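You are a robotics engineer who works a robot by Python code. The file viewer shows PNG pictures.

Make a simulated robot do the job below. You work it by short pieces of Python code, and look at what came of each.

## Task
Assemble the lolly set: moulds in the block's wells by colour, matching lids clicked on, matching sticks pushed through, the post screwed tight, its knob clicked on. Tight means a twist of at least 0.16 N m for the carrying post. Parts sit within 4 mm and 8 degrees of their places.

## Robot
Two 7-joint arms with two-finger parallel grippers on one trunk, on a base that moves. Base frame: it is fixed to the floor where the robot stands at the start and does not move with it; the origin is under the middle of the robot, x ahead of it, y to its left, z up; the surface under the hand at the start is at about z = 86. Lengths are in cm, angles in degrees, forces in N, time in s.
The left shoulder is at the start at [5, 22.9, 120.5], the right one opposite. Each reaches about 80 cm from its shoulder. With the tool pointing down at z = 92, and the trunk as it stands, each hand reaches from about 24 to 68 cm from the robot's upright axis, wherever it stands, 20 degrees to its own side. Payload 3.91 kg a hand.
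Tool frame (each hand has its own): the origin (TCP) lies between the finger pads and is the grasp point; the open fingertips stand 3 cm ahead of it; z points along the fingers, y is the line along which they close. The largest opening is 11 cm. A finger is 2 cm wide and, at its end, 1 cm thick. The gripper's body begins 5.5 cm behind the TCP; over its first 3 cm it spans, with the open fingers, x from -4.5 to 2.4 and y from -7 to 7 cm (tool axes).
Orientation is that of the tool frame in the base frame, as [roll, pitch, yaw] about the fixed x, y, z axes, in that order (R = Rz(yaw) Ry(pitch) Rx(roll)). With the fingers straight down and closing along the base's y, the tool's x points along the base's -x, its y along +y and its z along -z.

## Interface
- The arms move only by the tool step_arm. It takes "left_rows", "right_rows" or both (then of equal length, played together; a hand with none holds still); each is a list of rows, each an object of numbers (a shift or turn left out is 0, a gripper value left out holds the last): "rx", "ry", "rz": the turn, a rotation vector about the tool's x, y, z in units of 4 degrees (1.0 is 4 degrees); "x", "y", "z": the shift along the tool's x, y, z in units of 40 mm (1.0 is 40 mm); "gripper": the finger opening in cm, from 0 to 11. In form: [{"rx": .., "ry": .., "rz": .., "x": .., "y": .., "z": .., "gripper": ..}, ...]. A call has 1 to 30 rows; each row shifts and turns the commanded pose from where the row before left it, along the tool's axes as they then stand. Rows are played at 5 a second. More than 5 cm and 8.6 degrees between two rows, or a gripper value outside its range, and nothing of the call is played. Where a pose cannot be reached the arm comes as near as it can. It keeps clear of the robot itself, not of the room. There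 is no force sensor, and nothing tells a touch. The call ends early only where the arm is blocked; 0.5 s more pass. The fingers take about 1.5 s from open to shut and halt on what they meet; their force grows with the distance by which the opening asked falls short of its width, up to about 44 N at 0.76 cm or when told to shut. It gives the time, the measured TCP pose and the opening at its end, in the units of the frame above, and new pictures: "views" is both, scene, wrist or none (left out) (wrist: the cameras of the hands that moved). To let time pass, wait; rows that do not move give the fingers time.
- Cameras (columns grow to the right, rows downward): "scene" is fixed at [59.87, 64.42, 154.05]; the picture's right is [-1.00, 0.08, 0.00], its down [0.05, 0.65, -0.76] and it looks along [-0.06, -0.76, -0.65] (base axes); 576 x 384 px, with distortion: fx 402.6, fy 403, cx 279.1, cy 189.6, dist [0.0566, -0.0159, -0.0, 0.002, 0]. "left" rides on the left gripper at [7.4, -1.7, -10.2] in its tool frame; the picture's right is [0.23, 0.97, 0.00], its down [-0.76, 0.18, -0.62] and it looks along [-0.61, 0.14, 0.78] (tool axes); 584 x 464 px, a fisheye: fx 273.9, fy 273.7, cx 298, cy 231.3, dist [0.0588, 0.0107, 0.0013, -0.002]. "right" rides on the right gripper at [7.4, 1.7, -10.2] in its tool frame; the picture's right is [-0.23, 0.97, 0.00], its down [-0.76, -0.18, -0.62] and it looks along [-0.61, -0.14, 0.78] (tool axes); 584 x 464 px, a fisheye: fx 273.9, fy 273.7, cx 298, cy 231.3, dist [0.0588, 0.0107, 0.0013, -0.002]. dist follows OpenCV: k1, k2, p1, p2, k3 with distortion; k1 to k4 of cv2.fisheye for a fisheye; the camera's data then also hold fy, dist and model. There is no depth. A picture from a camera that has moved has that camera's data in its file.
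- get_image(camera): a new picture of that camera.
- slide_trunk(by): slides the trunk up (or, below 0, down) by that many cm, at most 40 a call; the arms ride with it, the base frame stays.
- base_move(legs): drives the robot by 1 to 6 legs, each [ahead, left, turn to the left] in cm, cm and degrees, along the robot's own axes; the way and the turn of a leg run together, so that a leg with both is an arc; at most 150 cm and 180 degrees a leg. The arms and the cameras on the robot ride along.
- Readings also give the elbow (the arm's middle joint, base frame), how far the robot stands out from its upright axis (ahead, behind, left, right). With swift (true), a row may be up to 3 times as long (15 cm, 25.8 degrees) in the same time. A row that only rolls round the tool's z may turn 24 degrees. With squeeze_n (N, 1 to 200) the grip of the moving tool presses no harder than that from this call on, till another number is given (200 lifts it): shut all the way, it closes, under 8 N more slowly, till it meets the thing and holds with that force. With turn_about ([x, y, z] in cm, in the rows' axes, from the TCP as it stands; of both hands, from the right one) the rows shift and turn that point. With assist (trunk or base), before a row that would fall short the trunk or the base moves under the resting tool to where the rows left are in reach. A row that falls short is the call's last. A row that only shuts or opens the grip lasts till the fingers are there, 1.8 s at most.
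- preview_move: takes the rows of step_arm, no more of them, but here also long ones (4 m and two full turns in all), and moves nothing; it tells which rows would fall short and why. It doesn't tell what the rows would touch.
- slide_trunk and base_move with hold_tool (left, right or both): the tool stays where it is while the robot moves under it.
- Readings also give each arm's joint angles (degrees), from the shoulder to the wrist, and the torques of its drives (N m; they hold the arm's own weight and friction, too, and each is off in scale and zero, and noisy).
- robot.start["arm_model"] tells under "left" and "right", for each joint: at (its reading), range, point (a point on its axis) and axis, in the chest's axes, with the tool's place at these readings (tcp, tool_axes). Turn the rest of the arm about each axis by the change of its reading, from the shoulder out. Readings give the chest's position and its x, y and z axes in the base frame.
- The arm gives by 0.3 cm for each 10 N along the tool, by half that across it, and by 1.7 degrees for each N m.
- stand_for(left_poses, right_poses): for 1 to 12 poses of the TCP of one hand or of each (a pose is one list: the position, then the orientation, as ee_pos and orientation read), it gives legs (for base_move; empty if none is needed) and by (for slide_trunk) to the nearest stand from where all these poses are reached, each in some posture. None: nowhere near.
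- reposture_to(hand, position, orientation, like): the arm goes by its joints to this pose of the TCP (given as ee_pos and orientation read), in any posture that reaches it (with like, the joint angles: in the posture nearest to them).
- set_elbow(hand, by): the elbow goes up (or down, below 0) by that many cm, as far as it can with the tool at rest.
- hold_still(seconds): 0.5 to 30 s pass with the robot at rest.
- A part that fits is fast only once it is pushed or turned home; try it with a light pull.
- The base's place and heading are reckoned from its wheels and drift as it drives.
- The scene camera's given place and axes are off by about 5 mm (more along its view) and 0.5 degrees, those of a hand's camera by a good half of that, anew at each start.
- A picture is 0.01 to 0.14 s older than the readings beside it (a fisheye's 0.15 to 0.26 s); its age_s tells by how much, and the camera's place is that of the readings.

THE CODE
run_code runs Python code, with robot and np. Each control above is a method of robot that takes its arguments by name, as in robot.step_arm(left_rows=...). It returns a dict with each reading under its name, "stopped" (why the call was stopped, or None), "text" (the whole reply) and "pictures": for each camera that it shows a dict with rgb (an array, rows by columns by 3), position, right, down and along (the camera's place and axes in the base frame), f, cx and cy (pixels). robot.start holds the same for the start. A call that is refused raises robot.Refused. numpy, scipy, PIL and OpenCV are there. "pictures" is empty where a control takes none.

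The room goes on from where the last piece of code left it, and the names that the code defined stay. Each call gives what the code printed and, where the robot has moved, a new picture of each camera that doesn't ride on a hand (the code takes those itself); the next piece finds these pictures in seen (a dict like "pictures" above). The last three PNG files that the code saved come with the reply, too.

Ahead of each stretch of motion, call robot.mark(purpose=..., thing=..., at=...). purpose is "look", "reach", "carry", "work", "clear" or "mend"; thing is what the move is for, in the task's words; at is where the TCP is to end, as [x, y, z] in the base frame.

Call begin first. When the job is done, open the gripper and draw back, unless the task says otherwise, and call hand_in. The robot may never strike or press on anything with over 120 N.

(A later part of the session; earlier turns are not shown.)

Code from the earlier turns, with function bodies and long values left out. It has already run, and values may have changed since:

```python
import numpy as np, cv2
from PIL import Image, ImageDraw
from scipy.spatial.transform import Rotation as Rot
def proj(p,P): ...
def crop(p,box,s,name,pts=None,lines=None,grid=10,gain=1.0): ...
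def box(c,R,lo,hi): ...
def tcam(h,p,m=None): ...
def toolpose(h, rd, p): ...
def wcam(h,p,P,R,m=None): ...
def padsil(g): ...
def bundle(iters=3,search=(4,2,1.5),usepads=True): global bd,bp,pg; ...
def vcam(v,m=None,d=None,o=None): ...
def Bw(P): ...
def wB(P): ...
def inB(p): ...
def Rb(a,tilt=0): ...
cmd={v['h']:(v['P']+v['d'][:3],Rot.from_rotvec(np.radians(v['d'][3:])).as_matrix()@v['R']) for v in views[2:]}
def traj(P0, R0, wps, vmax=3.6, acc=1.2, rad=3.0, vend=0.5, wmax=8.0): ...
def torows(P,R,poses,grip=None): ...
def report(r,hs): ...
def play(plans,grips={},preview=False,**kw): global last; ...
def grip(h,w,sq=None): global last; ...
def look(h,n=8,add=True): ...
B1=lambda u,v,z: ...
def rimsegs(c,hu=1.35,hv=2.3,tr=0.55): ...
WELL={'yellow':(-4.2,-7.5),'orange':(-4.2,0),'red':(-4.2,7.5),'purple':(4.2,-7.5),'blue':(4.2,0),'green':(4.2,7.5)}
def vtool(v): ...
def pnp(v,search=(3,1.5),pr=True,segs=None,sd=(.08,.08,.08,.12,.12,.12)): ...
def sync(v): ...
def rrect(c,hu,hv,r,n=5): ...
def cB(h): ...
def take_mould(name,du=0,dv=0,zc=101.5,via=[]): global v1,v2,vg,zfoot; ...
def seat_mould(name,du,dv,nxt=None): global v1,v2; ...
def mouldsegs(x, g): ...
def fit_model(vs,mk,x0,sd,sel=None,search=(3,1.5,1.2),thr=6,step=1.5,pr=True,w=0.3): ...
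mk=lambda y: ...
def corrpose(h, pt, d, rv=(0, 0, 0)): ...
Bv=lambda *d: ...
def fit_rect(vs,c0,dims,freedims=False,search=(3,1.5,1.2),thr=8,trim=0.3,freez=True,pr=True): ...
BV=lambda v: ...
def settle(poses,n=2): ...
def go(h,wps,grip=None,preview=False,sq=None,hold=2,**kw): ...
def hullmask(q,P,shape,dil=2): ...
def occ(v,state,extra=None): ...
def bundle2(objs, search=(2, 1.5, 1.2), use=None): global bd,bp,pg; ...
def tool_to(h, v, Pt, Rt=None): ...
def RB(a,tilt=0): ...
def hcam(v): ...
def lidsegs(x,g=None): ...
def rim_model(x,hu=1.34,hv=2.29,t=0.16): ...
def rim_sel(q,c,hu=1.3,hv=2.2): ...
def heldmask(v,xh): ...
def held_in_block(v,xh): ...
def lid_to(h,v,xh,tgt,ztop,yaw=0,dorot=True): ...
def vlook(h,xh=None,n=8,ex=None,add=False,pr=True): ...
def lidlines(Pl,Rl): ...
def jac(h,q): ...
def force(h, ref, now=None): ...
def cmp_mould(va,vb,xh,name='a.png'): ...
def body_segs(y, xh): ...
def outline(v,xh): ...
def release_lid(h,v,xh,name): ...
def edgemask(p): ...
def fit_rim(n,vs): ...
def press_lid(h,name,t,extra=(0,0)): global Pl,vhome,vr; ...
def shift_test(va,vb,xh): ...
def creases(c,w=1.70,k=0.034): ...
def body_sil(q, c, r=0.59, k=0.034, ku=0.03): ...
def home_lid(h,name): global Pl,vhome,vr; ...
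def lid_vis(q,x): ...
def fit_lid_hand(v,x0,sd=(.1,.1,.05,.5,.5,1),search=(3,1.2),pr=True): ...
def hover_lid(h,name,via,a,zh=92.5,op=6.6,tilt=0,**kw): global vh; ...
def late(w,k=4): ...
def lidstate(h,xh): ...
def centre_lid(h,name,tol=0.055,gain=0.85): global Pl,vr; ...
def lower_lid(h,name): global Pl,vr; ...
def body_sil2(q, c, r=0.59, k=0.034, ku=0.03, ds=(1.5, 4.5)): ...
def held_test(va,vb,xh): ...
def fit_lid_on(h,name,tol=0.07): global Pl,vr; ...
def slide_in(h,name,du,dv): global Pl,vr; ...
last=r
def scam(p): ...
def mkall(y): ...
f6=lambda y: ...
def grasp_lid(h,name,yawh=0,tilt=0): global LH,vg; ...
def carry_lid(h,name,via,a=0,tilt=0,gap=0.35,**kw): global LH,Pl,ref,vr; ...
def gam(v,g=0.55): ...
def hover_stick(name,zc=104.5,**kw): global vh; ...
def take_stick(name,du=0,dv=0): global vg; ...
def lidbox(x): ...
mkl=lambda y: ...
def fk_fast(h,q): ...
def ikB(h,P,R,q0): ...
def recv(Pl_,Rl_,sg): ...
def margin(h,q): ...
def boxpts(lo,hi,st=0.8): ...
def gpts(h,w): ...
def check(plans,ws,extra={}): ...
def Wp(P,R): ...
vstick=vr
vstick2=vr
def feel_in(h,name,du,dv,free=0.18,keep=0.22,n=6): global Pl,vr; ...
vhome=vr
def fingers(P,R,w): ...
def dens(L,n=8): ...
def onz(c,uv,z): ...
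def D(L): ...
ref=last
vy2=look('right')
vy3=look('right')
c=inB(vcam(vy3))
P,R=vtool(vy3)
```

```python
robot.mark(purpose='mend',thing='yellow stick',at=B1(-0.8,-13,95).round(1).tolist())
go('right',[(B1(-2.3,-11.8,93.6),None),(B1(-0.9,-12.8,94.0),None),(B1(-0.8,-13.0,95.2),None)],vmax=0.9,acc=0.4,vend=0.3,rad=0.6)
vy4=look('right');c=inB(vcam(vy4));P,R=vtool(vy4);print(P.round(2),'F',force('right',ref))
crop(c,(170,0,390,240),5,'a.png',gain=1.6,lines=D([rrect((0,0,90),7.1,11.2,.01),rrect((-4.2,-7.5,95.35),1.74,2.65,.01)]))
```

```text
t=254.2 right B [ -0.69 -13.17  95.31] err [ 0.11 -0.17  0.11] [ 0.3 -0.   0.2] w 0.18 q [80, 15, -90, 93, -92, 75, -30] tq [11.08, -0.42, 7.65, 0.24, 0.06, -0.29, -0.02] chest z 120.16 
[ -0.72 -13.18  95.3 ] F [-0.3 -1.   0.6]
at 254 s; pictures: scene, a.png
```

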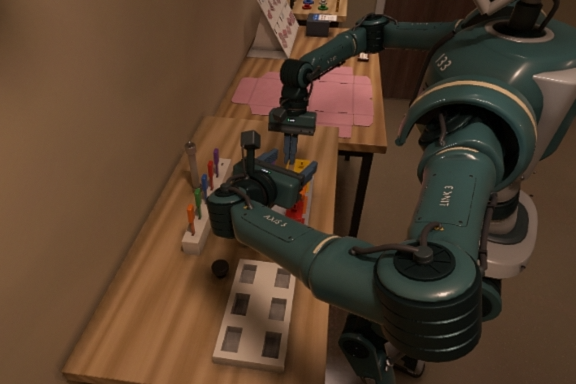

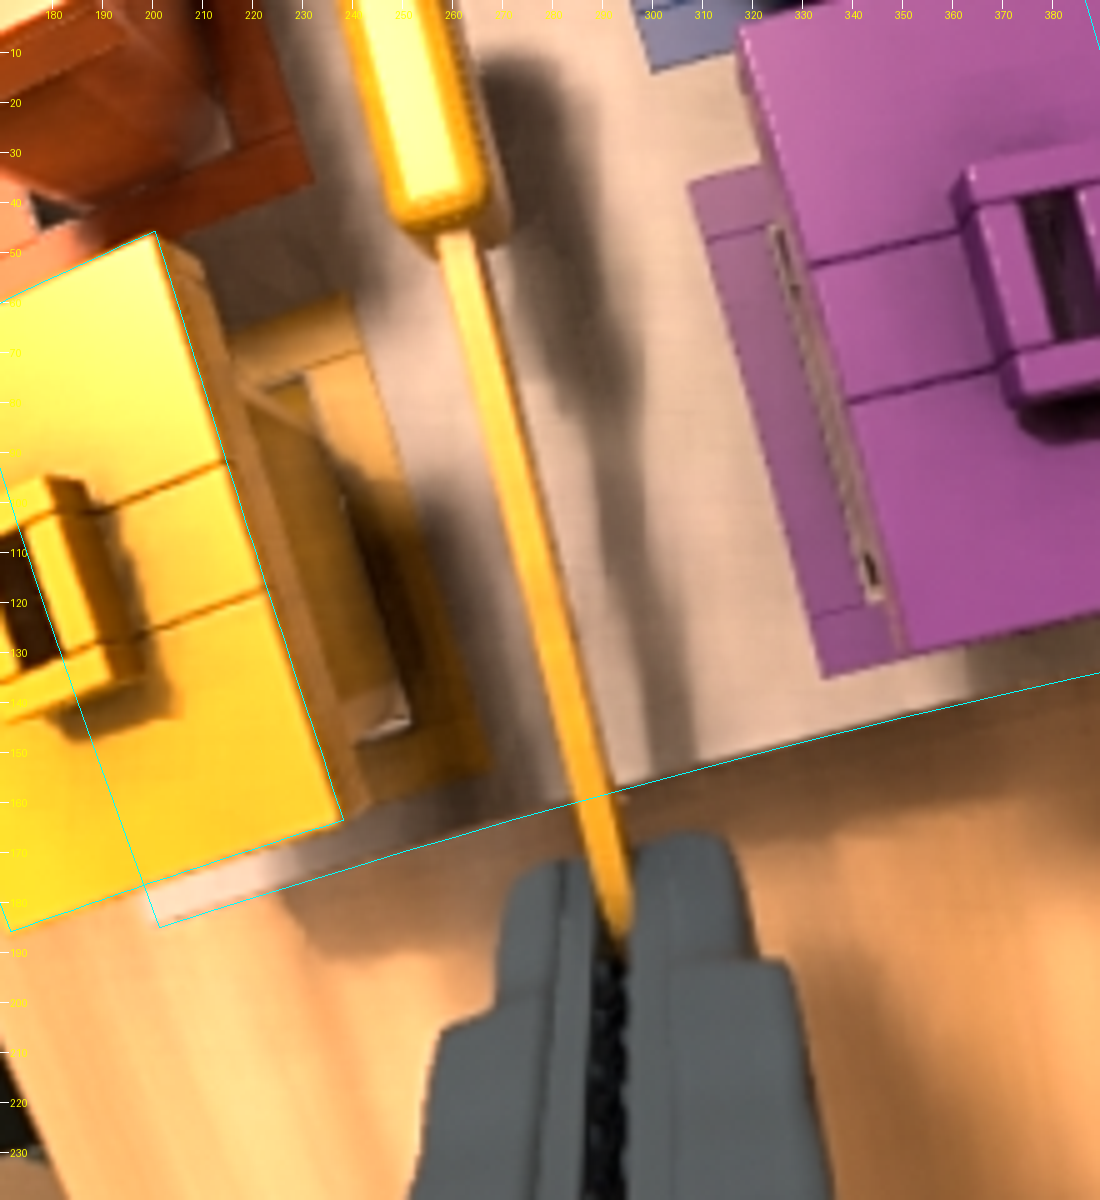

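```python
P,R=vtool(vy3)
tipB=np.array([-2.60,-11.3,90.5]);dB=np.array([R[0,0]/np.hypot(R[0,0],R[1,0]),1,0.047]);dB/=np.linalg.norm(dB)
tipT=R.T@(tipB-P);dT=R.T@dB;tipT[1]=0;dT[1]=0;print(tipT.round(2),dT.round(3))
def stick(tip,d,n,L=11.25,Lh=4.0):
    # d: from the tip to the handle; n: normal of the flats
    d=d/np.linalg.norm(d);n=n-d*(n@d);n/=np.linalg.norm(n);M_=np.c_[np.cross(n,d),n,d]
    return box(tip,M_,(-.45,-.15,0.6),(.45,.15,L-Lh))+box(tip,M_,(-1,-.5,L-Lh),(1,.5,L))+[np.array([tip,tip+.6*d])]
c=inB(vcam(vy4));P,R=vtool(vy4)
crop(c,(200,0,340,210),5,'a.png',gain=1.3,lines=D(stick(P+R@tipT,R@dT,R[:,1])))
print([j['range'] for j in (robot.start['arm_model']['left']['joints'] if 'joints' in robot.start['arm_model']['left'] else [])] or robot.start['arm_model']['left'].keys())
RRh=RB(-90,37);PRh=np.array([-1.0,-18.5,104.5])
tip=PRh+RRh@tipT;d=RRh@dT;print('tip',tip.round(2),'d',d.round(3))
y=np.array([-1.,0,0]);RLh=np.c_[np.cross(y,-d),y,-d];PLh=tip+11.7*d;print(PLh.round(2))
q=last['left_joint angles']
for P_,R_ in ((PLh+4.5*d,RLh),(PLh,RLh),((-3,-7.5,109),RB(90,-40)),((-4.2,-7.5,108.5),RB(90)),((-4.2,-7.5,100.6),RB(90))):
    q,e=ikB('left',P_,R_,q);print(q.round(),round(e,3))
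print(ikB('right',PRh,RRh,last['right_joint angles']))
print(RLh.round(2),RB(90,65).round(2))
```

```text
[-0.38  0.    2.76] [0.976 0.    0.219]
dict_keys(['at', 'range', 'point', 'axis', 'slides', 'tcp', 'tool_axes'])
tip [ -1.   -17.14 102.07] d [-0.     0.911  0.413]
[ -1.    -6.48 106.9 ]
[ 61.  82. -68. 133. -60.  29. -42.] 0.001
[ 63.  72. -73. 131. -77.  26. -28.] 0.0
[ 113.    9. -111.   95.  -62.  112.    9.] 0.0
[ 112.   34. -100.  118.  -73.   84.   12.] 0.0
[ 104.   33. -107.  120.  -84.   77.   15.] 0.0
(array([ 76.35615466,  29.49739678, -73.52477887,  96.36113918,
       -74.20331577,  74.84874499, -47.19478711]), np.float64(9.181036358636714e-05))
[[ 0.   -1.    0.  ]
 [-0.41  0.   -0.91]
 [ 0.91  0.   -0.41]] [[ 0.   -1.    0.  ]
 [-0.42 -0.   -0.91]
 [ 0.91  0.   -0.42]]
at 254 s; pictures: a.png
```

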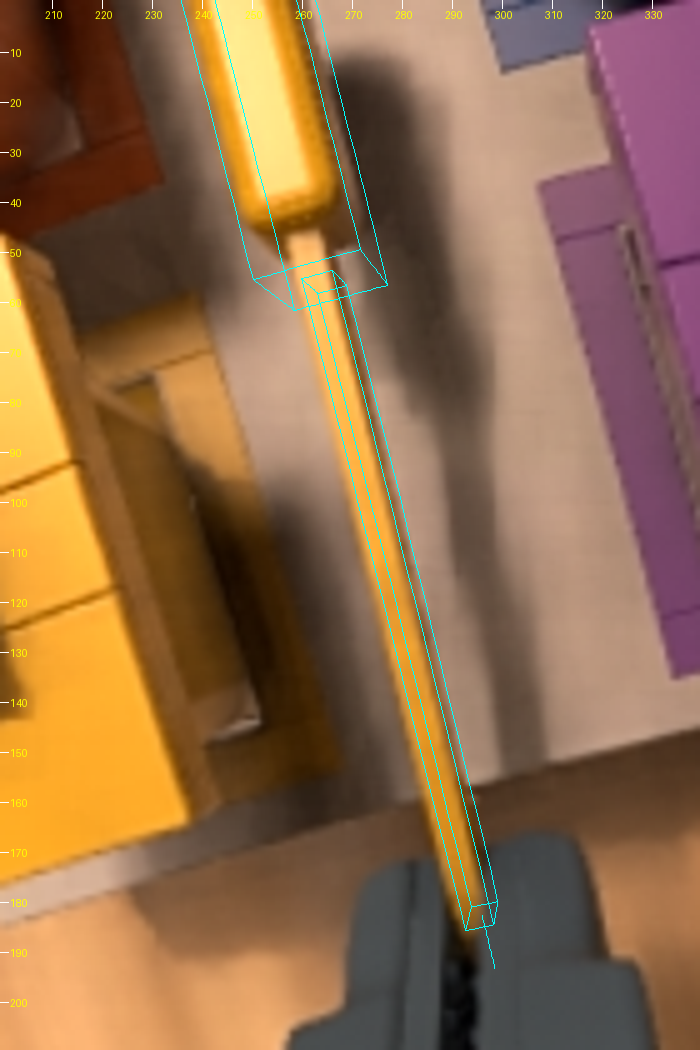

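```python
tipT=np.array([-.25,0,2.8])
tip=PRh+RRh@tipT;d=RRh@dT;PLh=tip+11.75*d
m=cB('right')
pr_=traj(*cmd['right'],[(B1(m[0],m[1]-1,m[2]+3),None),Wp(PRh,RRh)],vmax=2.2,acc=0.7,vend=0.4)
pl_=traj(*cmd['left'],[Wp(PLh+5.0*d,RLh)],vmax=1.9,acc=0.7,vend=0.4)
sp=np.array([tipT+dT*s for s in np.arange(0,11.6,.5)])
check({'right':pr_,'left':pl_},{'right':.3,'left':3.2},{'right':sp});print(len(pr_),len(pl_))
play({'right':settle(pr_),'left':settle(pl_)},{'left':3.2},preview=True)
```

```text
rows 10 lowest {'right': 92.4, 'left': 106.9} hands apart 2.76
9 10
12 every row is in reach
at 254 s; pictures: scene
```

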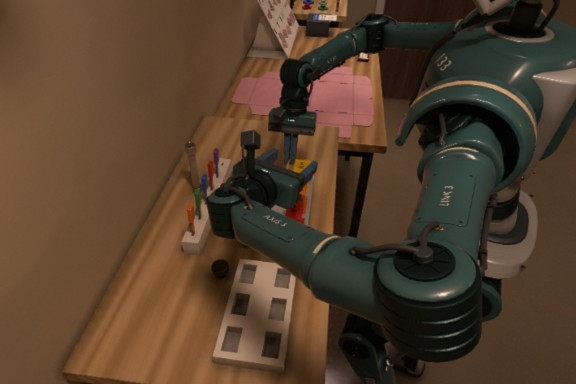

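```python
robot.mark(purpose='mend',thing='yellow stick',at=B1(*PRh).round(1).tolist())
play({'right':settle(pr_),'left':settle(pl_)},{'left':3.2})
hl=look('left',add=False);hr=look('right',add=False)
PR_,RR_=vtool(hr);PL_,RL_=vtool(hl);print(PR_.round(2),PL_.round(2))
S_=stick(PR_+RR_@tipT,RR_@dT,RR_[:,1],11.3,3.8)
cl=inB(vcam(hl));cr=inB(vcam(hr))
crop(cl,(200,40,400,260),5,'a.png',gain=1.5,lines=D(S_))
crop(cr,(100,0,400,260),4,'b.png',gain=1.5,lines=D(S_+fingers(PL_,RL_,3.2)))
```

```text
t=256.8 right B [ -1.04 -18.44 104.54] err [-0.04  0.06  0.04] [ 0.3  0.2 -0. ] w 0.18 q [77, 30, -74, 96, -73, 74, -47] tq [12.2, -0.46, 8.0, -0.03, 0.28, -0.45, 0.0] chest z 120.64 
t=256.8 left B [ -1.05  -1.59 108.65] err [-0.05  0.17 -0.38] [ 0.3 -0.  -0. ] w 3.18 q [54, 82, -61, 133, -59, 30, -44] tq [6.62, 3.86, 5.34, 0.69, 0.26, -0.68, 0.01] chest z 120.64 
[ -1.01 -18.53 104.66] [ -1.07  -1.52 108.71]
at 257 s; pictures: scene, a.png, b.png
```

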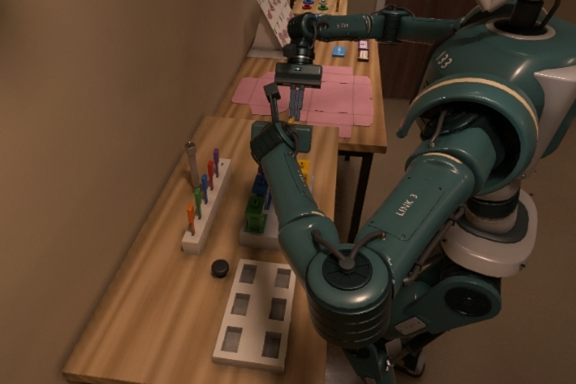

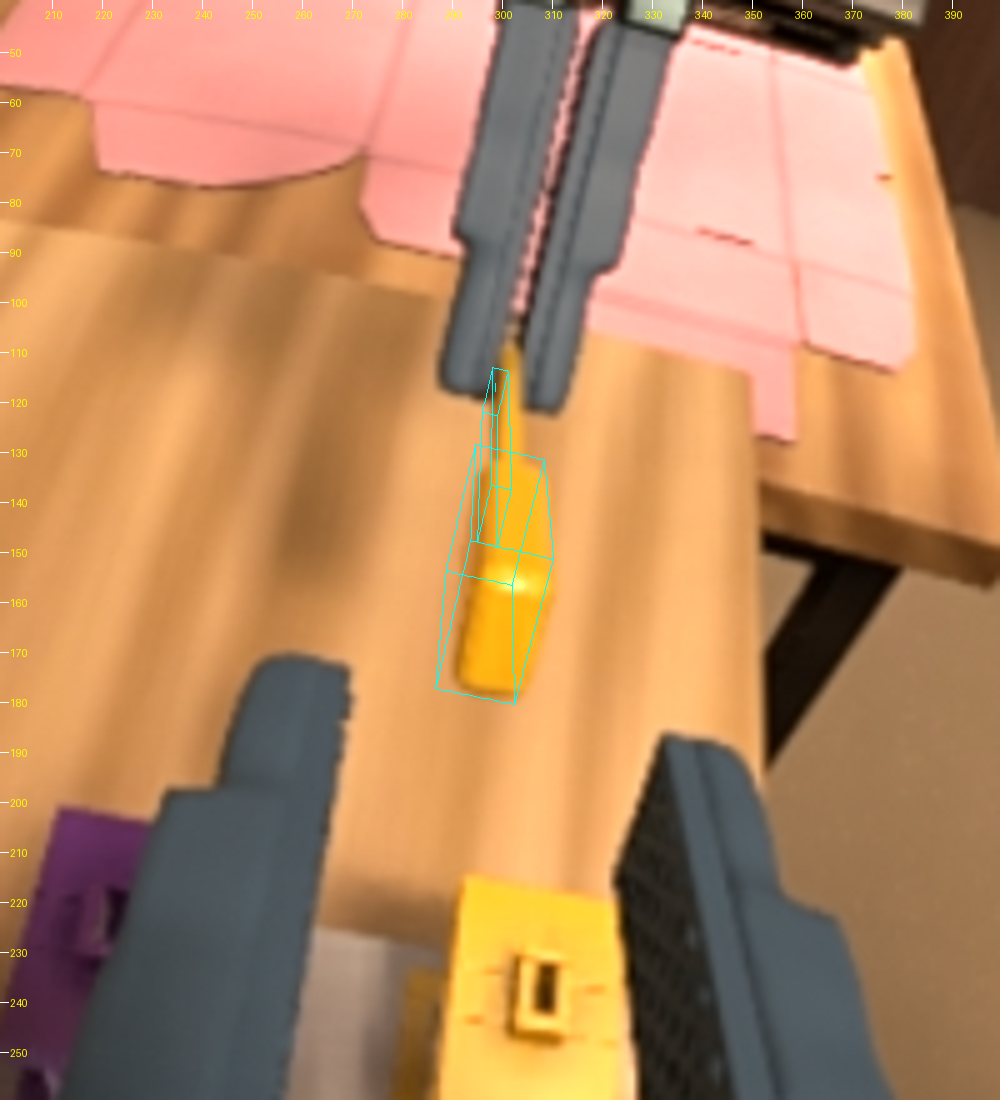

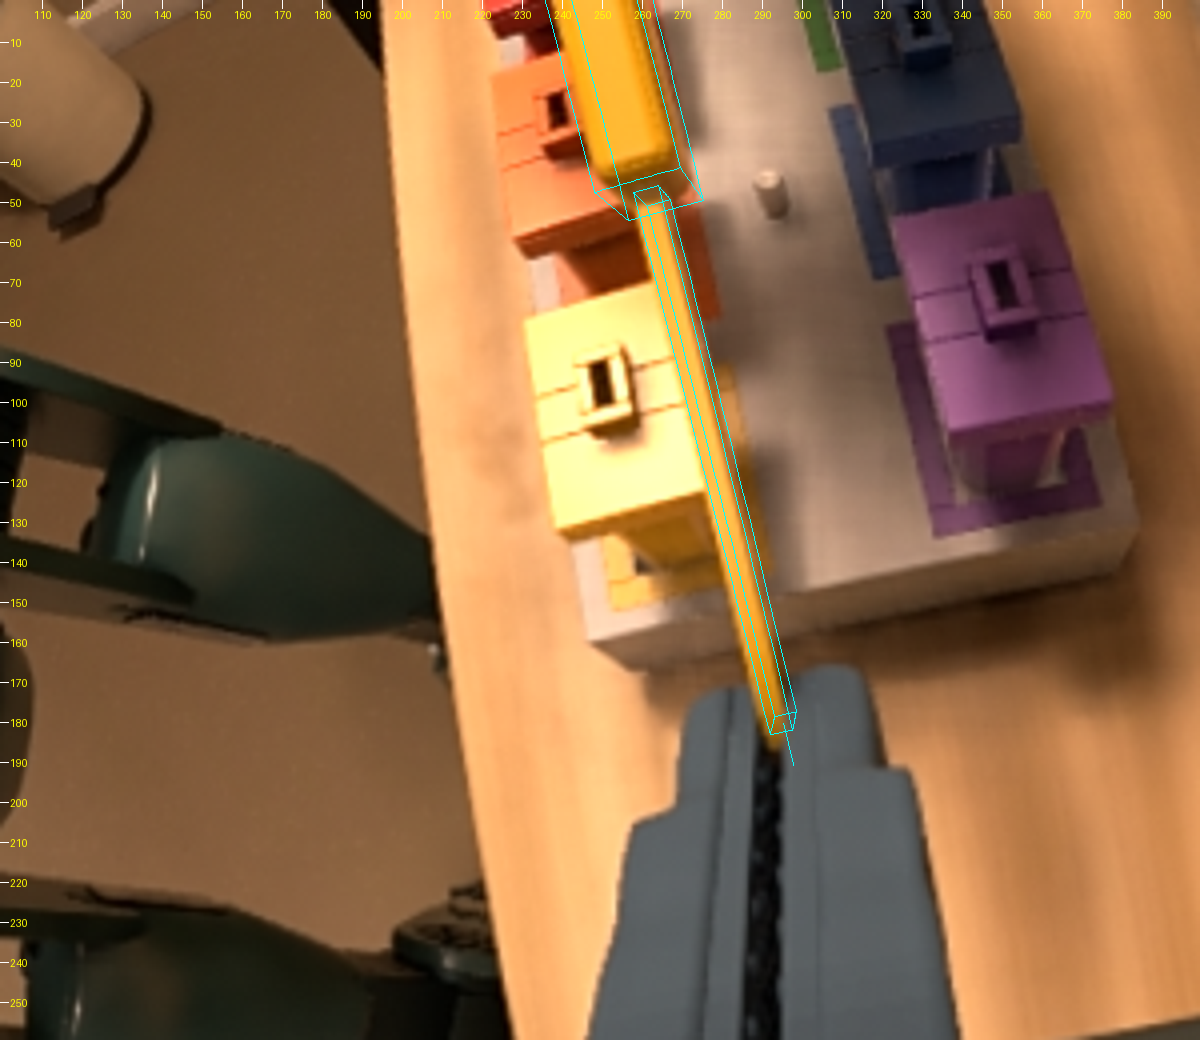

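```python
tip=PR_+RR_@tipT;d=RR_@dT
Pt=tip+11.75*d+[-0.08,0,0.05]
robot.mark(purpose='mend',thing='yellow stick',at=B1(*Pt).round(1).tolist())
go('left',[tool_to('left',hl,Pt)],vmax=1.5,acc=0.6,vend=0.3)
hl2=look('left',add=False);hr2=look('right',add=False)
PR_,RR_=vtool(hr2);PL_,RL_=vtool(hl2);print(PR_.round(2),PL_.round(2),Pt.round(2))
S_=stick(PR_+RR_@tipT,RR_@dT,RR_[:,1],11.3,3.8)
cl=inB(vcam(hl2));cr=inB(vcam(hr2))
crop(cl,(220,70,380,270),5,'a.png',gain=1.5,lines=D(S_+[np.array([PL_+RL_@[1,0,0],PL_+RL_@[1,0,11]])]))
crop(cr,(150,0,380,200),4,'b.png',gain=1.5,lines=D(S_+fingers(PL_,RL_,3.2)))
```

```text
t=258.5 left B [ -1.    -6.5  107.23] err [-0.01  0.08 -0.32] [ 0.3 -0.  -0. ] w 3.18 q [57, 71, -66, 131, -79, 29, -26] tq [7.82, 3.93, 5.65, 1.26, 0.26, -0.79, -0.03] chest z 120.64 
[ -1.01 -18.52 104.66] [ -1.04  -6.53 107.25] [ -1.06  -6.35 107.23]
at 259 s; pictures: scene, a.png, b.png
```

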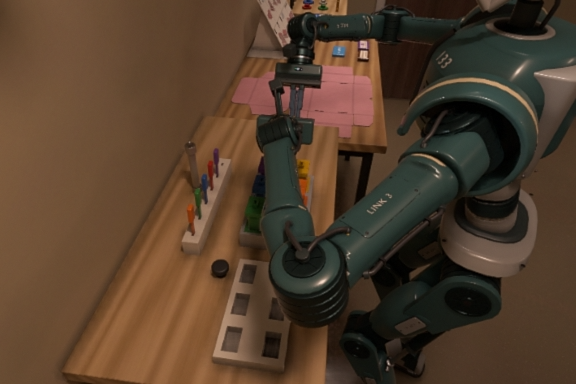

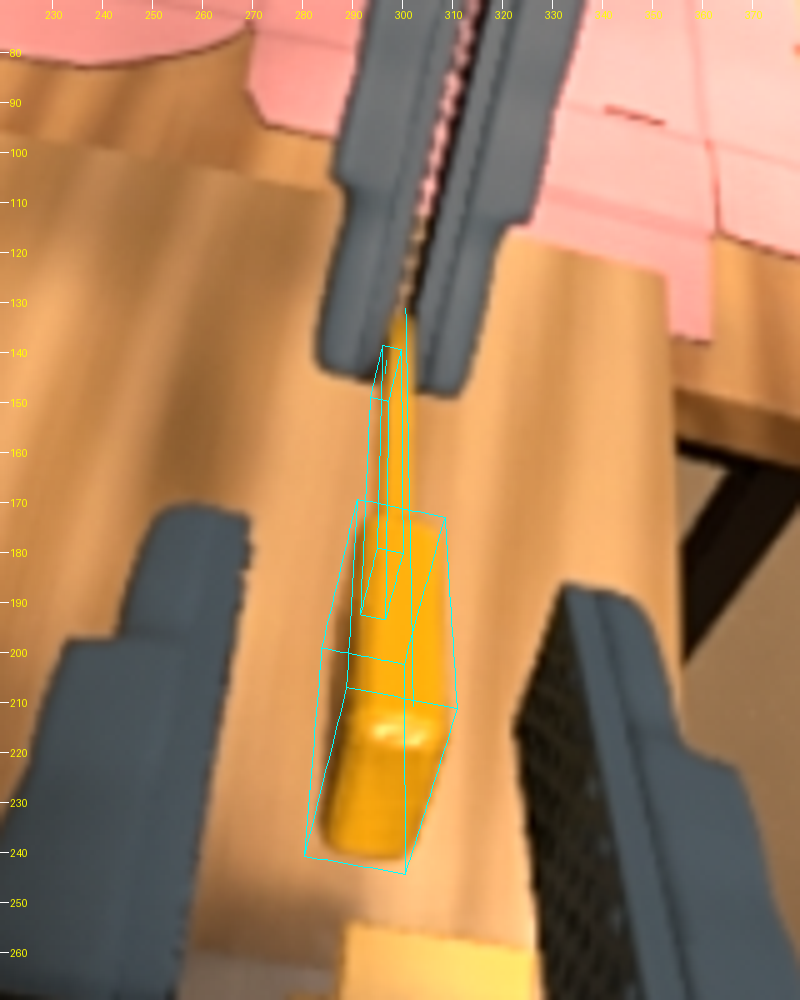

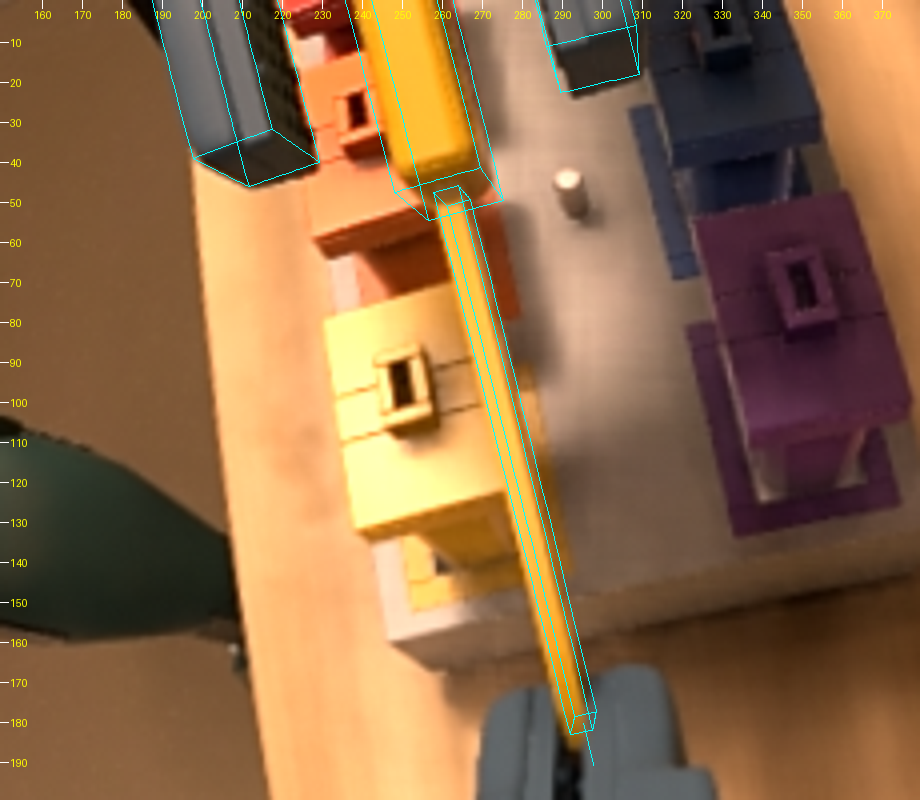

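```python
grip('left',0,sq=35)
assert 0.6<last['left_width']<1.3
robot.mark(purpose='clear',thing='yellow stick',at=B1(-2,-30,110).round(1).tolist())
grip('right',2.0)
hl3=look('left',add=False);hr3=look('right',add=False)
ch=hcam(hl3)
crop(ch,(260,110,340,260),8,'a.png',gain=1.5,lines=D(stick(np.array([0,0,-11.7]),np.array([0,0,1.]),np.array([0,1.,0]),11.3,3.8)))
PL_,RL_=vtool(hl3);cr=inB(vcam(hr3))
crop(cr,(200,0,340,210),5,'b.png',gain=1.5,lines=D(stick(PL_+RL_@[0,0,11.7],-RL_[:,2],RL_[:,1],11.3,3.8)))
```

```text
t=259.7 left B [ -0.99  -6.49 107.18] err [-0.    0.09 -0.37] [ 0.3  0.1 -0.2] w 0.92 q [57, 71, -66, 131, -79, 28, -26] tq [8.21, 3.18, 5.36, 1.1, 0.18, -0.78, -0.07] chest z 120.64 
t=260.3 right B [ -1.03 -18.44 104.54] err [-0.03  0.06  0.04] [ 0.2  0.1 -0.1] w 2.01 q [77, 30, -74, 97, -74, 74, -47] tq [11.93, 0.33, 7.75, -0.05, 0.34, -0.35, -0.06] chest z 120.64
at 260 s; pictures: scene, a.png, b.png
```

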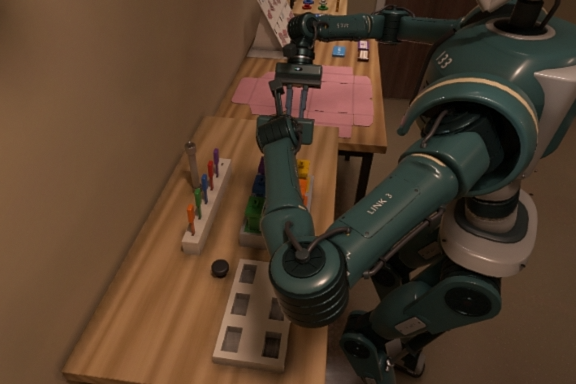

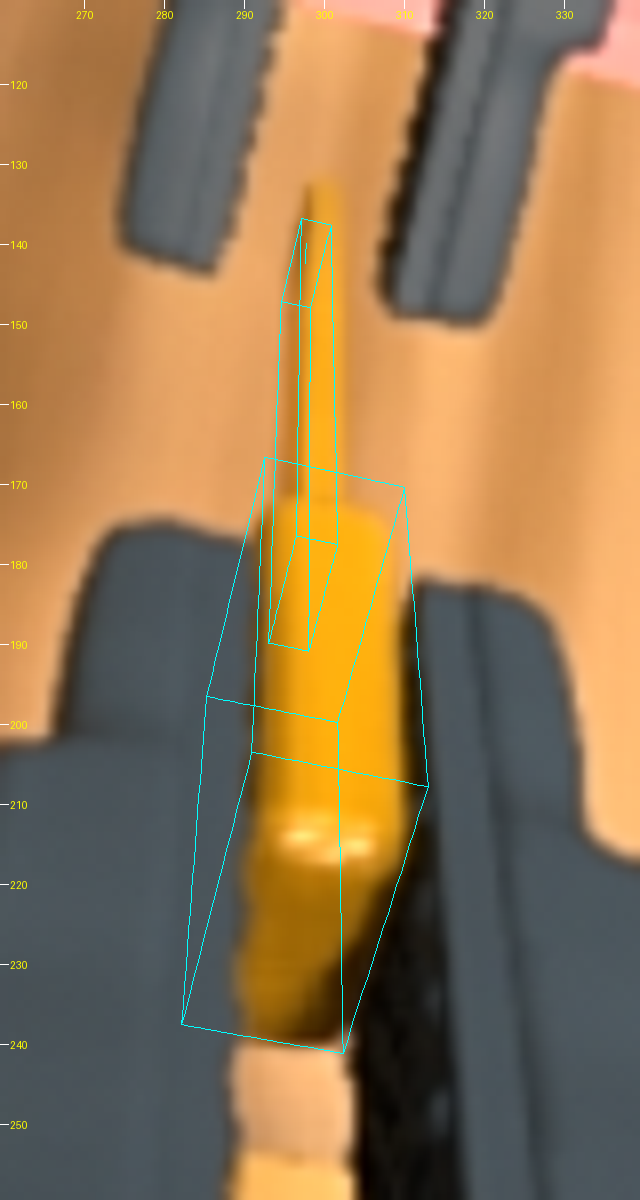

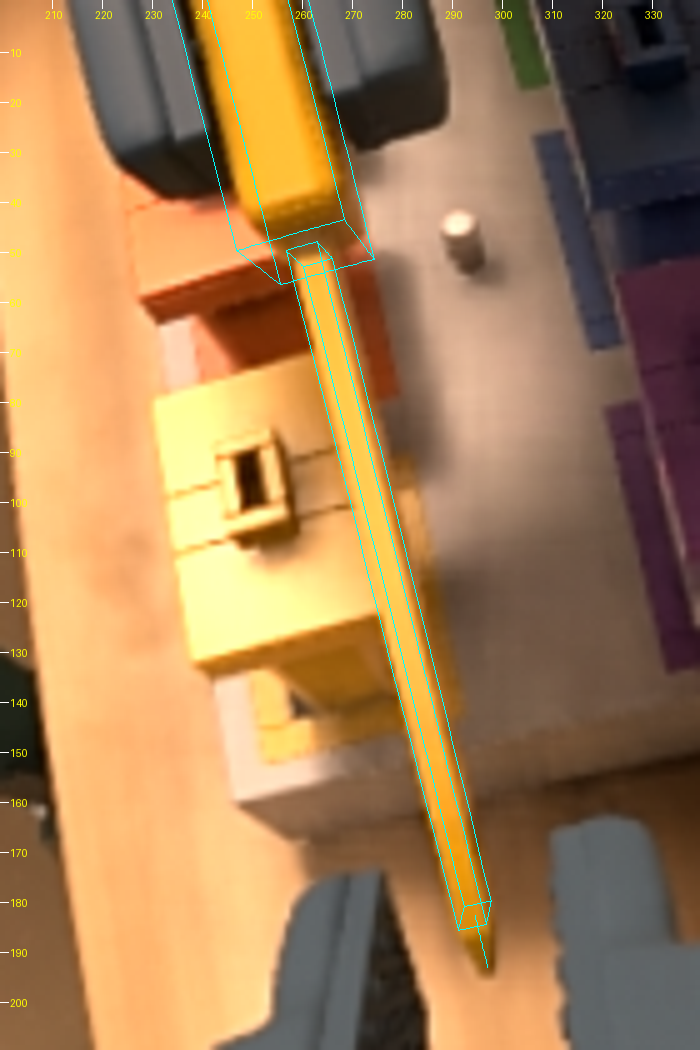

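```python
ims=[]
for v in (vstick,vstick2,vhome):
    v_=dict(v);c=inB(vcam(v_));px=proj(c,np.array([[-2.8,-11.3,91.0],[-2.3,-4,91],[-2.2,0,91]]));print(c['position'].round(1),px.round())
    x0,y0=(px.min(0)-25).astype(int);x1,y1=(px.max(0)+25).astype(int);x0=max(x0,0);y0=max(y0,0)
    crop(c,(x0,y0,x1,y1),6,'t.png',gain=2.2,pts=[np.array([-2.8,-11.3,91.0])]);ims.append(Image.open('t.png').copy())
for k,i in enumerate(ims): i.save('abc'[k]+'.png')
```

```text
[  6.   -0.6 112.1] [[231. 195.]
 [205. 117.]
 [188.  69.]]
[  5.9  -0.6 108.6] [[224. 217.]
 [192. 131.]
 [170.  74.]]
[  5.8  -0.7 107.5] [[219. 225.]
 [185. 135.]
 [162.  76.]]
at 260 s; pictures: a.png, b.png, c.png
```

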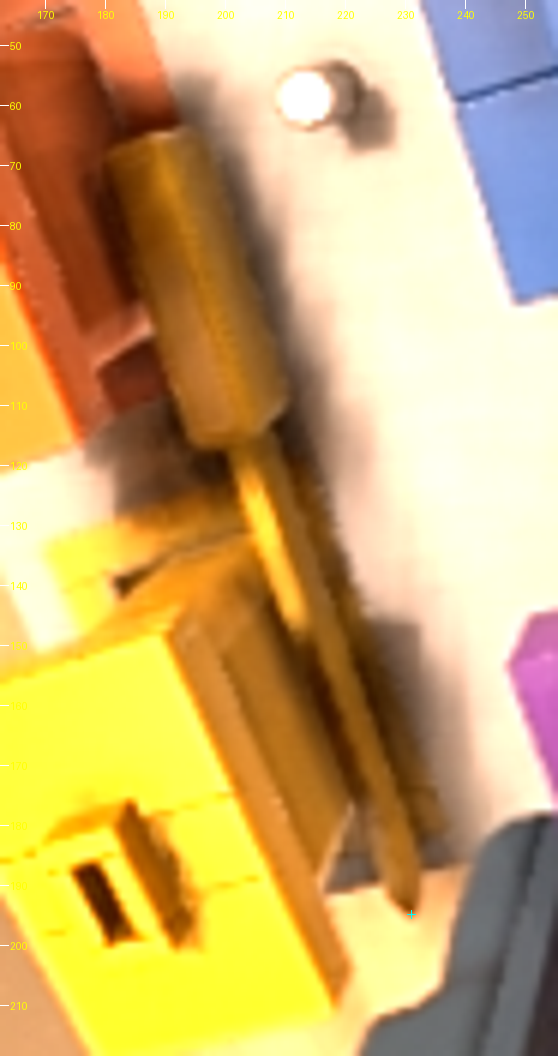

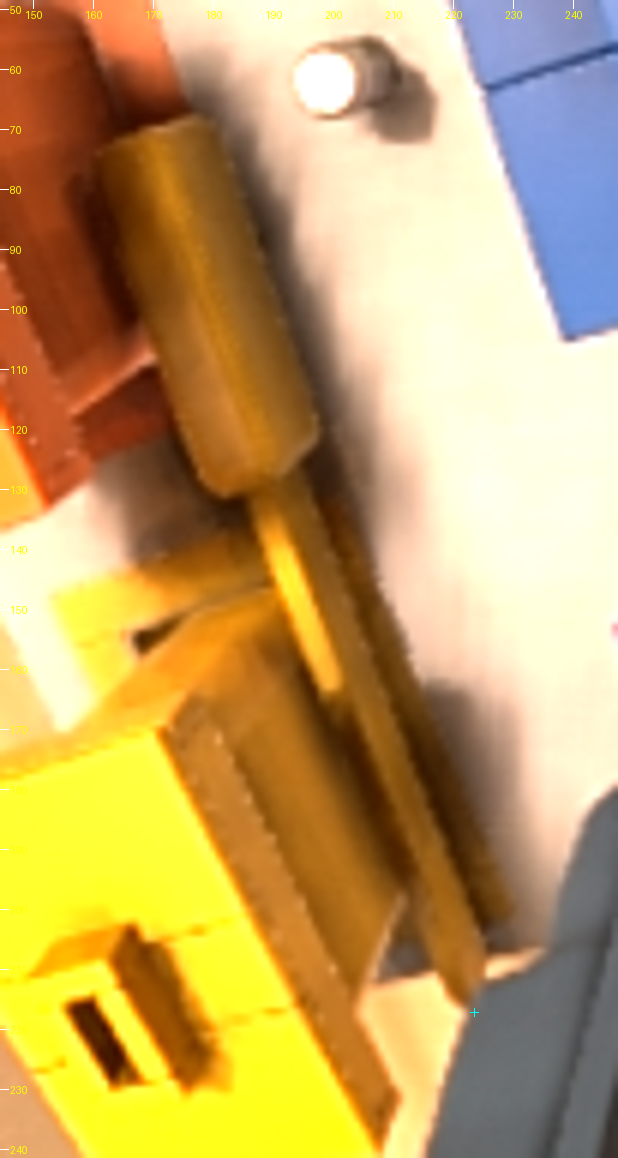

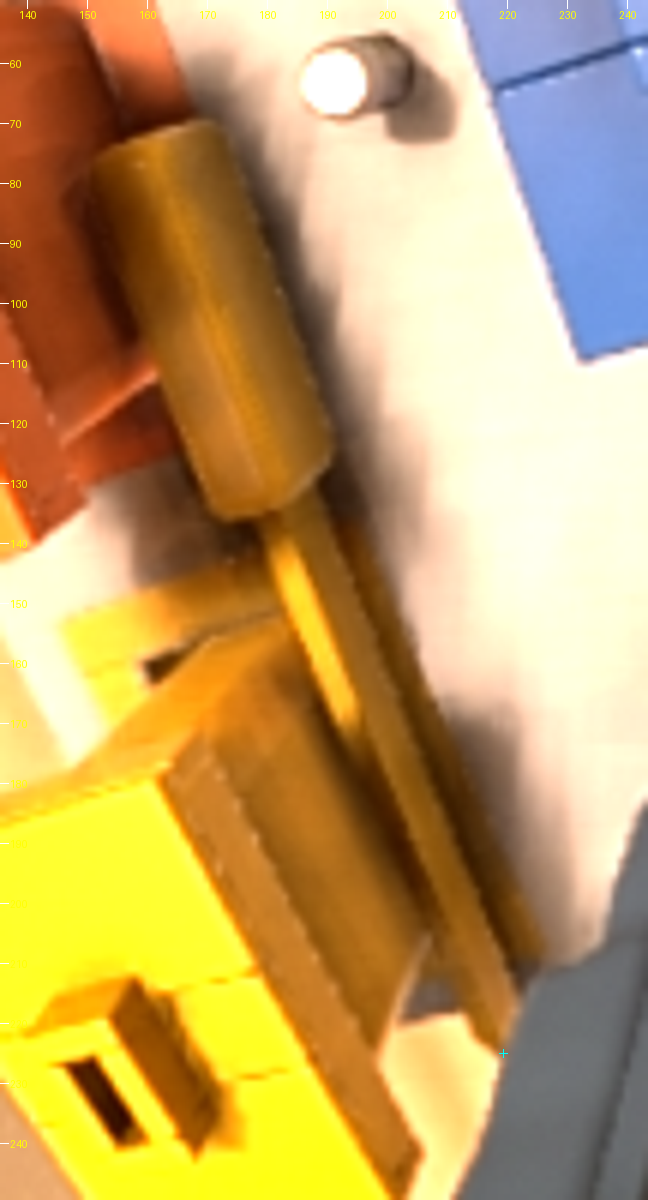

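```python
from scipy.spatial import ConvexHull
from scipy.ndimage import map_coordinates,gaussian_filter
SG=dict(a=1.0,b=0.49,Lh=3.8,r=0.22,ba=0.45,bb=0.165,Lb=7.6,Lt=0.7,ta=0.2,tb=0.06)
_sph=np.array([[np.cos(t)*np.cos(p),np.sin(t)*np.cos(p),np.sin(p)] for t in np.radians(np.arange(0,360,30)) for p in np.radians([-90,-60,-30,0,30,60,90])])
def stick_parts(g):
    # origin at the shoulder, z up along the stick; x wide, y thin
    r=g['r'];H=np.concatenate([np.array([sx*(g['a']-r),sy*(g['b']-r),z])+r*_sph for sx in(-1,1) for sy in(-1,1) for z in(r,g['Lh']-r)])
    Bl=np.array([[sx*a,sy*b,z] for sx in(-1,1) for sy in(-1,1) for a,b,z in((g['ba'],g['bb'],0),(g['ba'],g['bb'],g['Lt']-g['Lb']),(g['ta'],g['tb'],-g['Lb']))])
    return H,Bl
def spose(x): return np.array(x[:3]),Rot.from_rotvec(np.radians(x[3:6])).as_matrix()
def sil(c,Pw):
    px=proj(c,Pw);return ConvexHull(px).vertices
def sil_lines(c,parts,P,R):
    L=[]
    for Q in parts:
        W_=Q@R.T+P;i=sil(c,W_);L.append(W_[np.r_[i,i[0]]])
    return D(L)
P,R=vtool(vy3)
tipB=np.array([-2.60,-11.3,91.0]);dB=np.array([R[0,0]/np.hypot(R[0,0],R[1,0]),1,0.0]);dB/=np.linalg.norm(dB)
tipT=R.T@(tipB-P);dT=R.T@dB;tipT[1]=0;dT[1]=0;print(tipT.round(2),dT.round(3))
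PR_,RR_=vtool(hr3);PL_,RL_=vtool(hl3);Fh=np.diag([-1.,1,-1])
tipH=Fh@RL_.T@(PR_+RR_@tipT-PL_);dH=Fh@RL_.T@RR_@dT;print('in left hand frame tip',tipH.round(2),'dir',dH.round(3))
xs=np.r_[tipH+7.6*dH,0,np.degrees(np.arctan2(dH[0],dH[2])),0];xs[1]=0;print(xs.round(2))
parts=stick_parts(SG);Ps,Rs=spose(xs)
crop(hcam(hl3),(260,110,340,260),8,'a.png',gain=1.3,lines=sil_lines(hcam(hl3),parts,Ps,Rs))
cr=inB(vcam(hr3));crop(cr,(220,0,320,210),5,'b.png',gain=1.3,lines=sil_lines(cr,parts,PL_+RL_@Fh@Ps,RL_@Fh@Rs))
```

```text
[-0.25  0.    2.28] [0.965 0.    0.264]
in left hand frame tip [ -0.43  -0.07 -11.71] dir [0.048 0.    0.999]
[-0.07  0.   -4.12  0.    2.77  0.  ]
at 260 s; pictures: a.png, b.png
```

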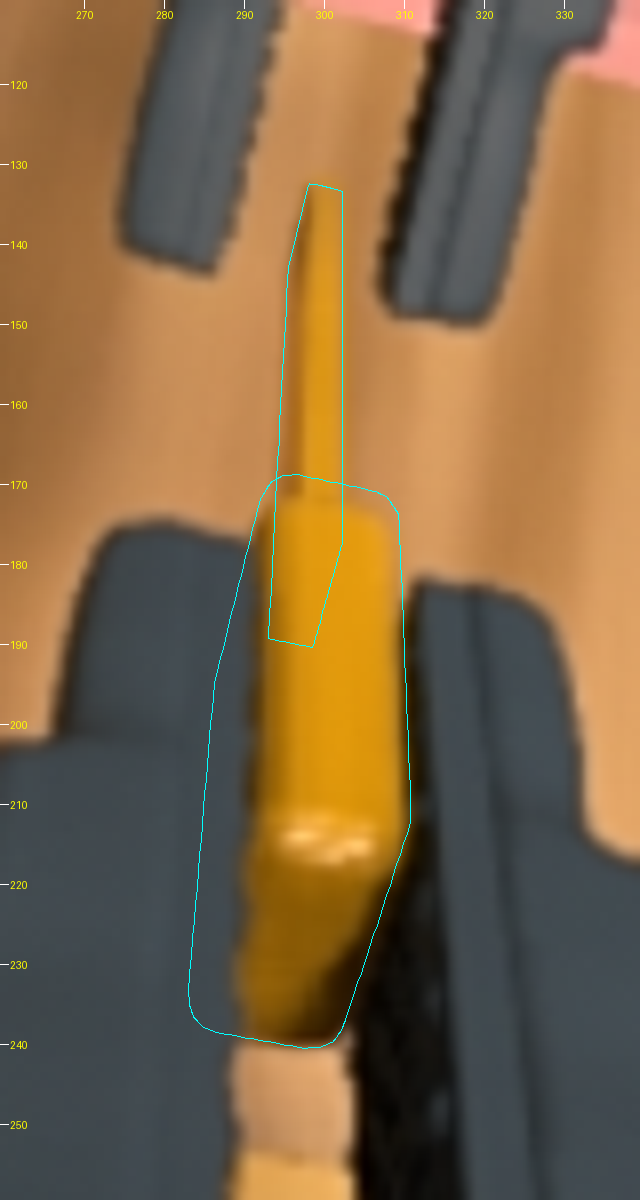

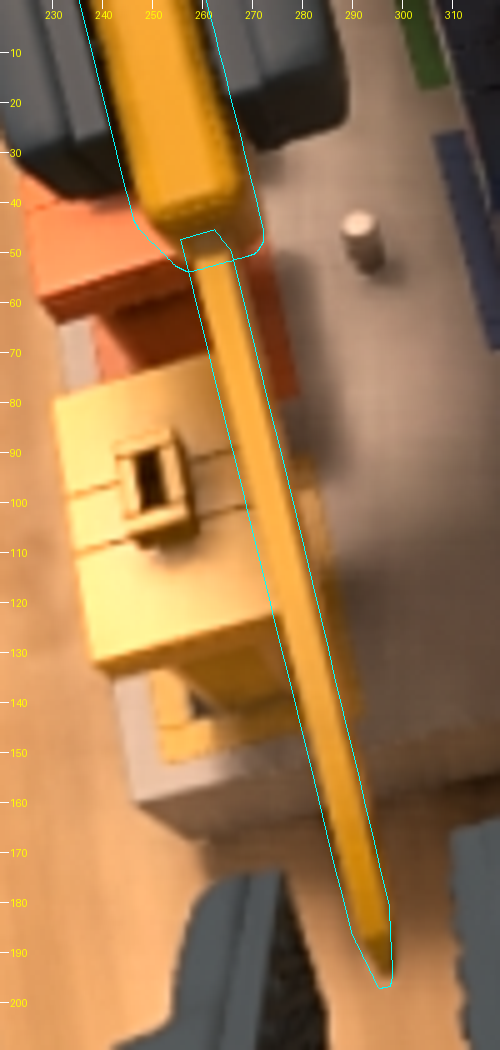

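```python
SG.update(a=0.92,Lb=7.55);parts=stick_parts(SG)
xs=np.array([-0.07,0,-4.1,0,2.77,0])
def stick_B(v,xs):
    P,R=vtool(v);Ps,Rs=spose(xs);M_=R@Fh@Rs;sh=P+R@Fh@Ps
    return sh-SG['Lb']*M_[:,2],M_          # tip, axes
def tool_for(xs,tip):
    Ps,Rs=spose(xs);M_=RB(90)@Fh;R=M_@Rs.T@Fh
    return np.array(tip)-R@Fh@(Ps-SG['Lb']*Rs[:,2]),R
Pv,Rv=tool_for(xs,(-4.2,-7.5,97.0));print(Pv.round(2),Rv.round(3))
m=cB('right')
pr_=traj(*cmd['right'],[(B1(m[0],m[1]-3,m[2]-0.5),None),(B1(-1,-29,103),Rb(-90,55))],vmax=3.0,acc=1.0)
pl_=[cmd['left']]*2+traj(*cmd['left'],[Wp(Pv+[0,0,1.6],Rv),Wp(Pv+[0,0,0.2],Rv)],vmax=3.0,acc=1.0,vend=0.3,rad=1.0)
spL=np.array([[0,0,s] for s in np.arange(3,11.8,.5)])
check({'right':pr_,'left':pl_},{'right':2,'left':.9},{'left':spL})
for P,R in pl_: print(wB(P+R@[.43,0,11.65])[0].round(1),end='')
play({'right':settle(pr_),'left':settle(pl_)},preview=True)
```

```text
[ -4.2   -7.63 108.65] [[ 0.    -1.    -0.   ]
 [-0.999 -0.     0.048]
 [-0.048  0.    -0.999]]
rows 15 lowest {'right': 100.5, 'left': 97.4} hands apart 1.0
[ -1.  -17.4 103.1][ -1.  -17.4 103.1][ -1.1 -17.3 102.9][ -1.3 -16.9 102.3][ -1.6 -16.3 101.4][ -1.9 -15.5 100.5][ -2.3 -14.5  99.7][ -2.6 -13.4  99.1][ -3.  -12.2  98.7][ -3.3 -10.9  98.4][-3.7 -9.6 98.3][-4.  -8.3 98.4][-4.2 -7.5 98.3][-4.2 -7.5 97.5][-4.2 -7.5 97.2]17 every row is in reach
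at 260 s; pictures: scene
```

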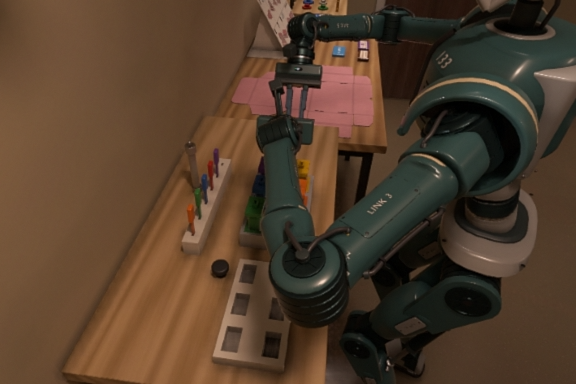

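```python
robot.mark(purpose='carry',thing='yellow stick',at=B1(-4.2,-7.6,100.4).round(1).tolist())
play({'right':settle(pr_),'left':settle(pl_)})
ref=last
def slot_lines(name,z=96.18):
    w=WELL[name];return D([rrect((*w,z),.21,.55,.01),rrect((*w,z),.55,.9,.01),rrect((*w,95.35),1.74,2.65,.01)])
def show_stick(v,xs,name,nm='a.png',box_=None,s=12,gain=1.3):
    c=inB(vcam(v));tip,M_=stick_B(v,xs);px=proj(c,np.array([tip]))[0]
    b=box_ or (int(px[0]-40),int(px[1]-35),int(px[0]+40),int(px[1]+40))
    crop(c,b,s,nm,gain=gain,lines=slot_lines(name)+sil_lines(c,parts,tip+SG['Lb']*M_[:,2],M_))
    print('tip',tip.round(2),'axis',M_[:,2].round(3),'yaw',np.degrees(np.arctan2(-M_[0,0],M_[1,0])).round(1))
    return c,b
vi=look('left',add=False)
c,b=show_stick(vi,xs,'yellow');crop(c,b,12,'b.png',gain=1.3)
vo=look('right',add=False);cr=inB(vcam(vo));tip,M_=stick_B(vi,xs);px=proj(cr,np.array([tip]))[0];print(px)
crop(cr,(int(px[0]-40),max(0,int(px[1]-50)),int(px[0]+40),int(px[1]+40)),10,'c.png',gain=1.5,lines=slot_lines('yellow')+sil_lines(cr,parts,tip+SG['Lb']*M_[:,2],M_))
```

```text
t=263.8 right B [ -1.09 -28.89 102.94] err [-0.09  0.11 -0.06] [0.3 0.1 0.1] w 2.01 q [65, 41, -64, 86, -56, 79, -73] tq [11.32, 2.45, 7.26, 0.89, 0.51, -0.2, -0.11] chest z 120.15 
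t=263.8 left B [ -4.35  -7.6  108.62] err [-0.15  0.03 -0.23] [ 0.3 -0.  -0. ] w 0.92 q [98, 32, -85, 116, -79, 98, 16] tq [11.47, 0.3, 5.72, -1.29, -0.02, 0.02, -0.03] chest z 120.15 
tip [-4.38 -7.38 97.  ] axis [-0.001 -0.006  1.   ] yaw 0.0
[250.14908553  50.0989923 ]
at 264 s; pictures: scene, a.png, b.png, c.png
```

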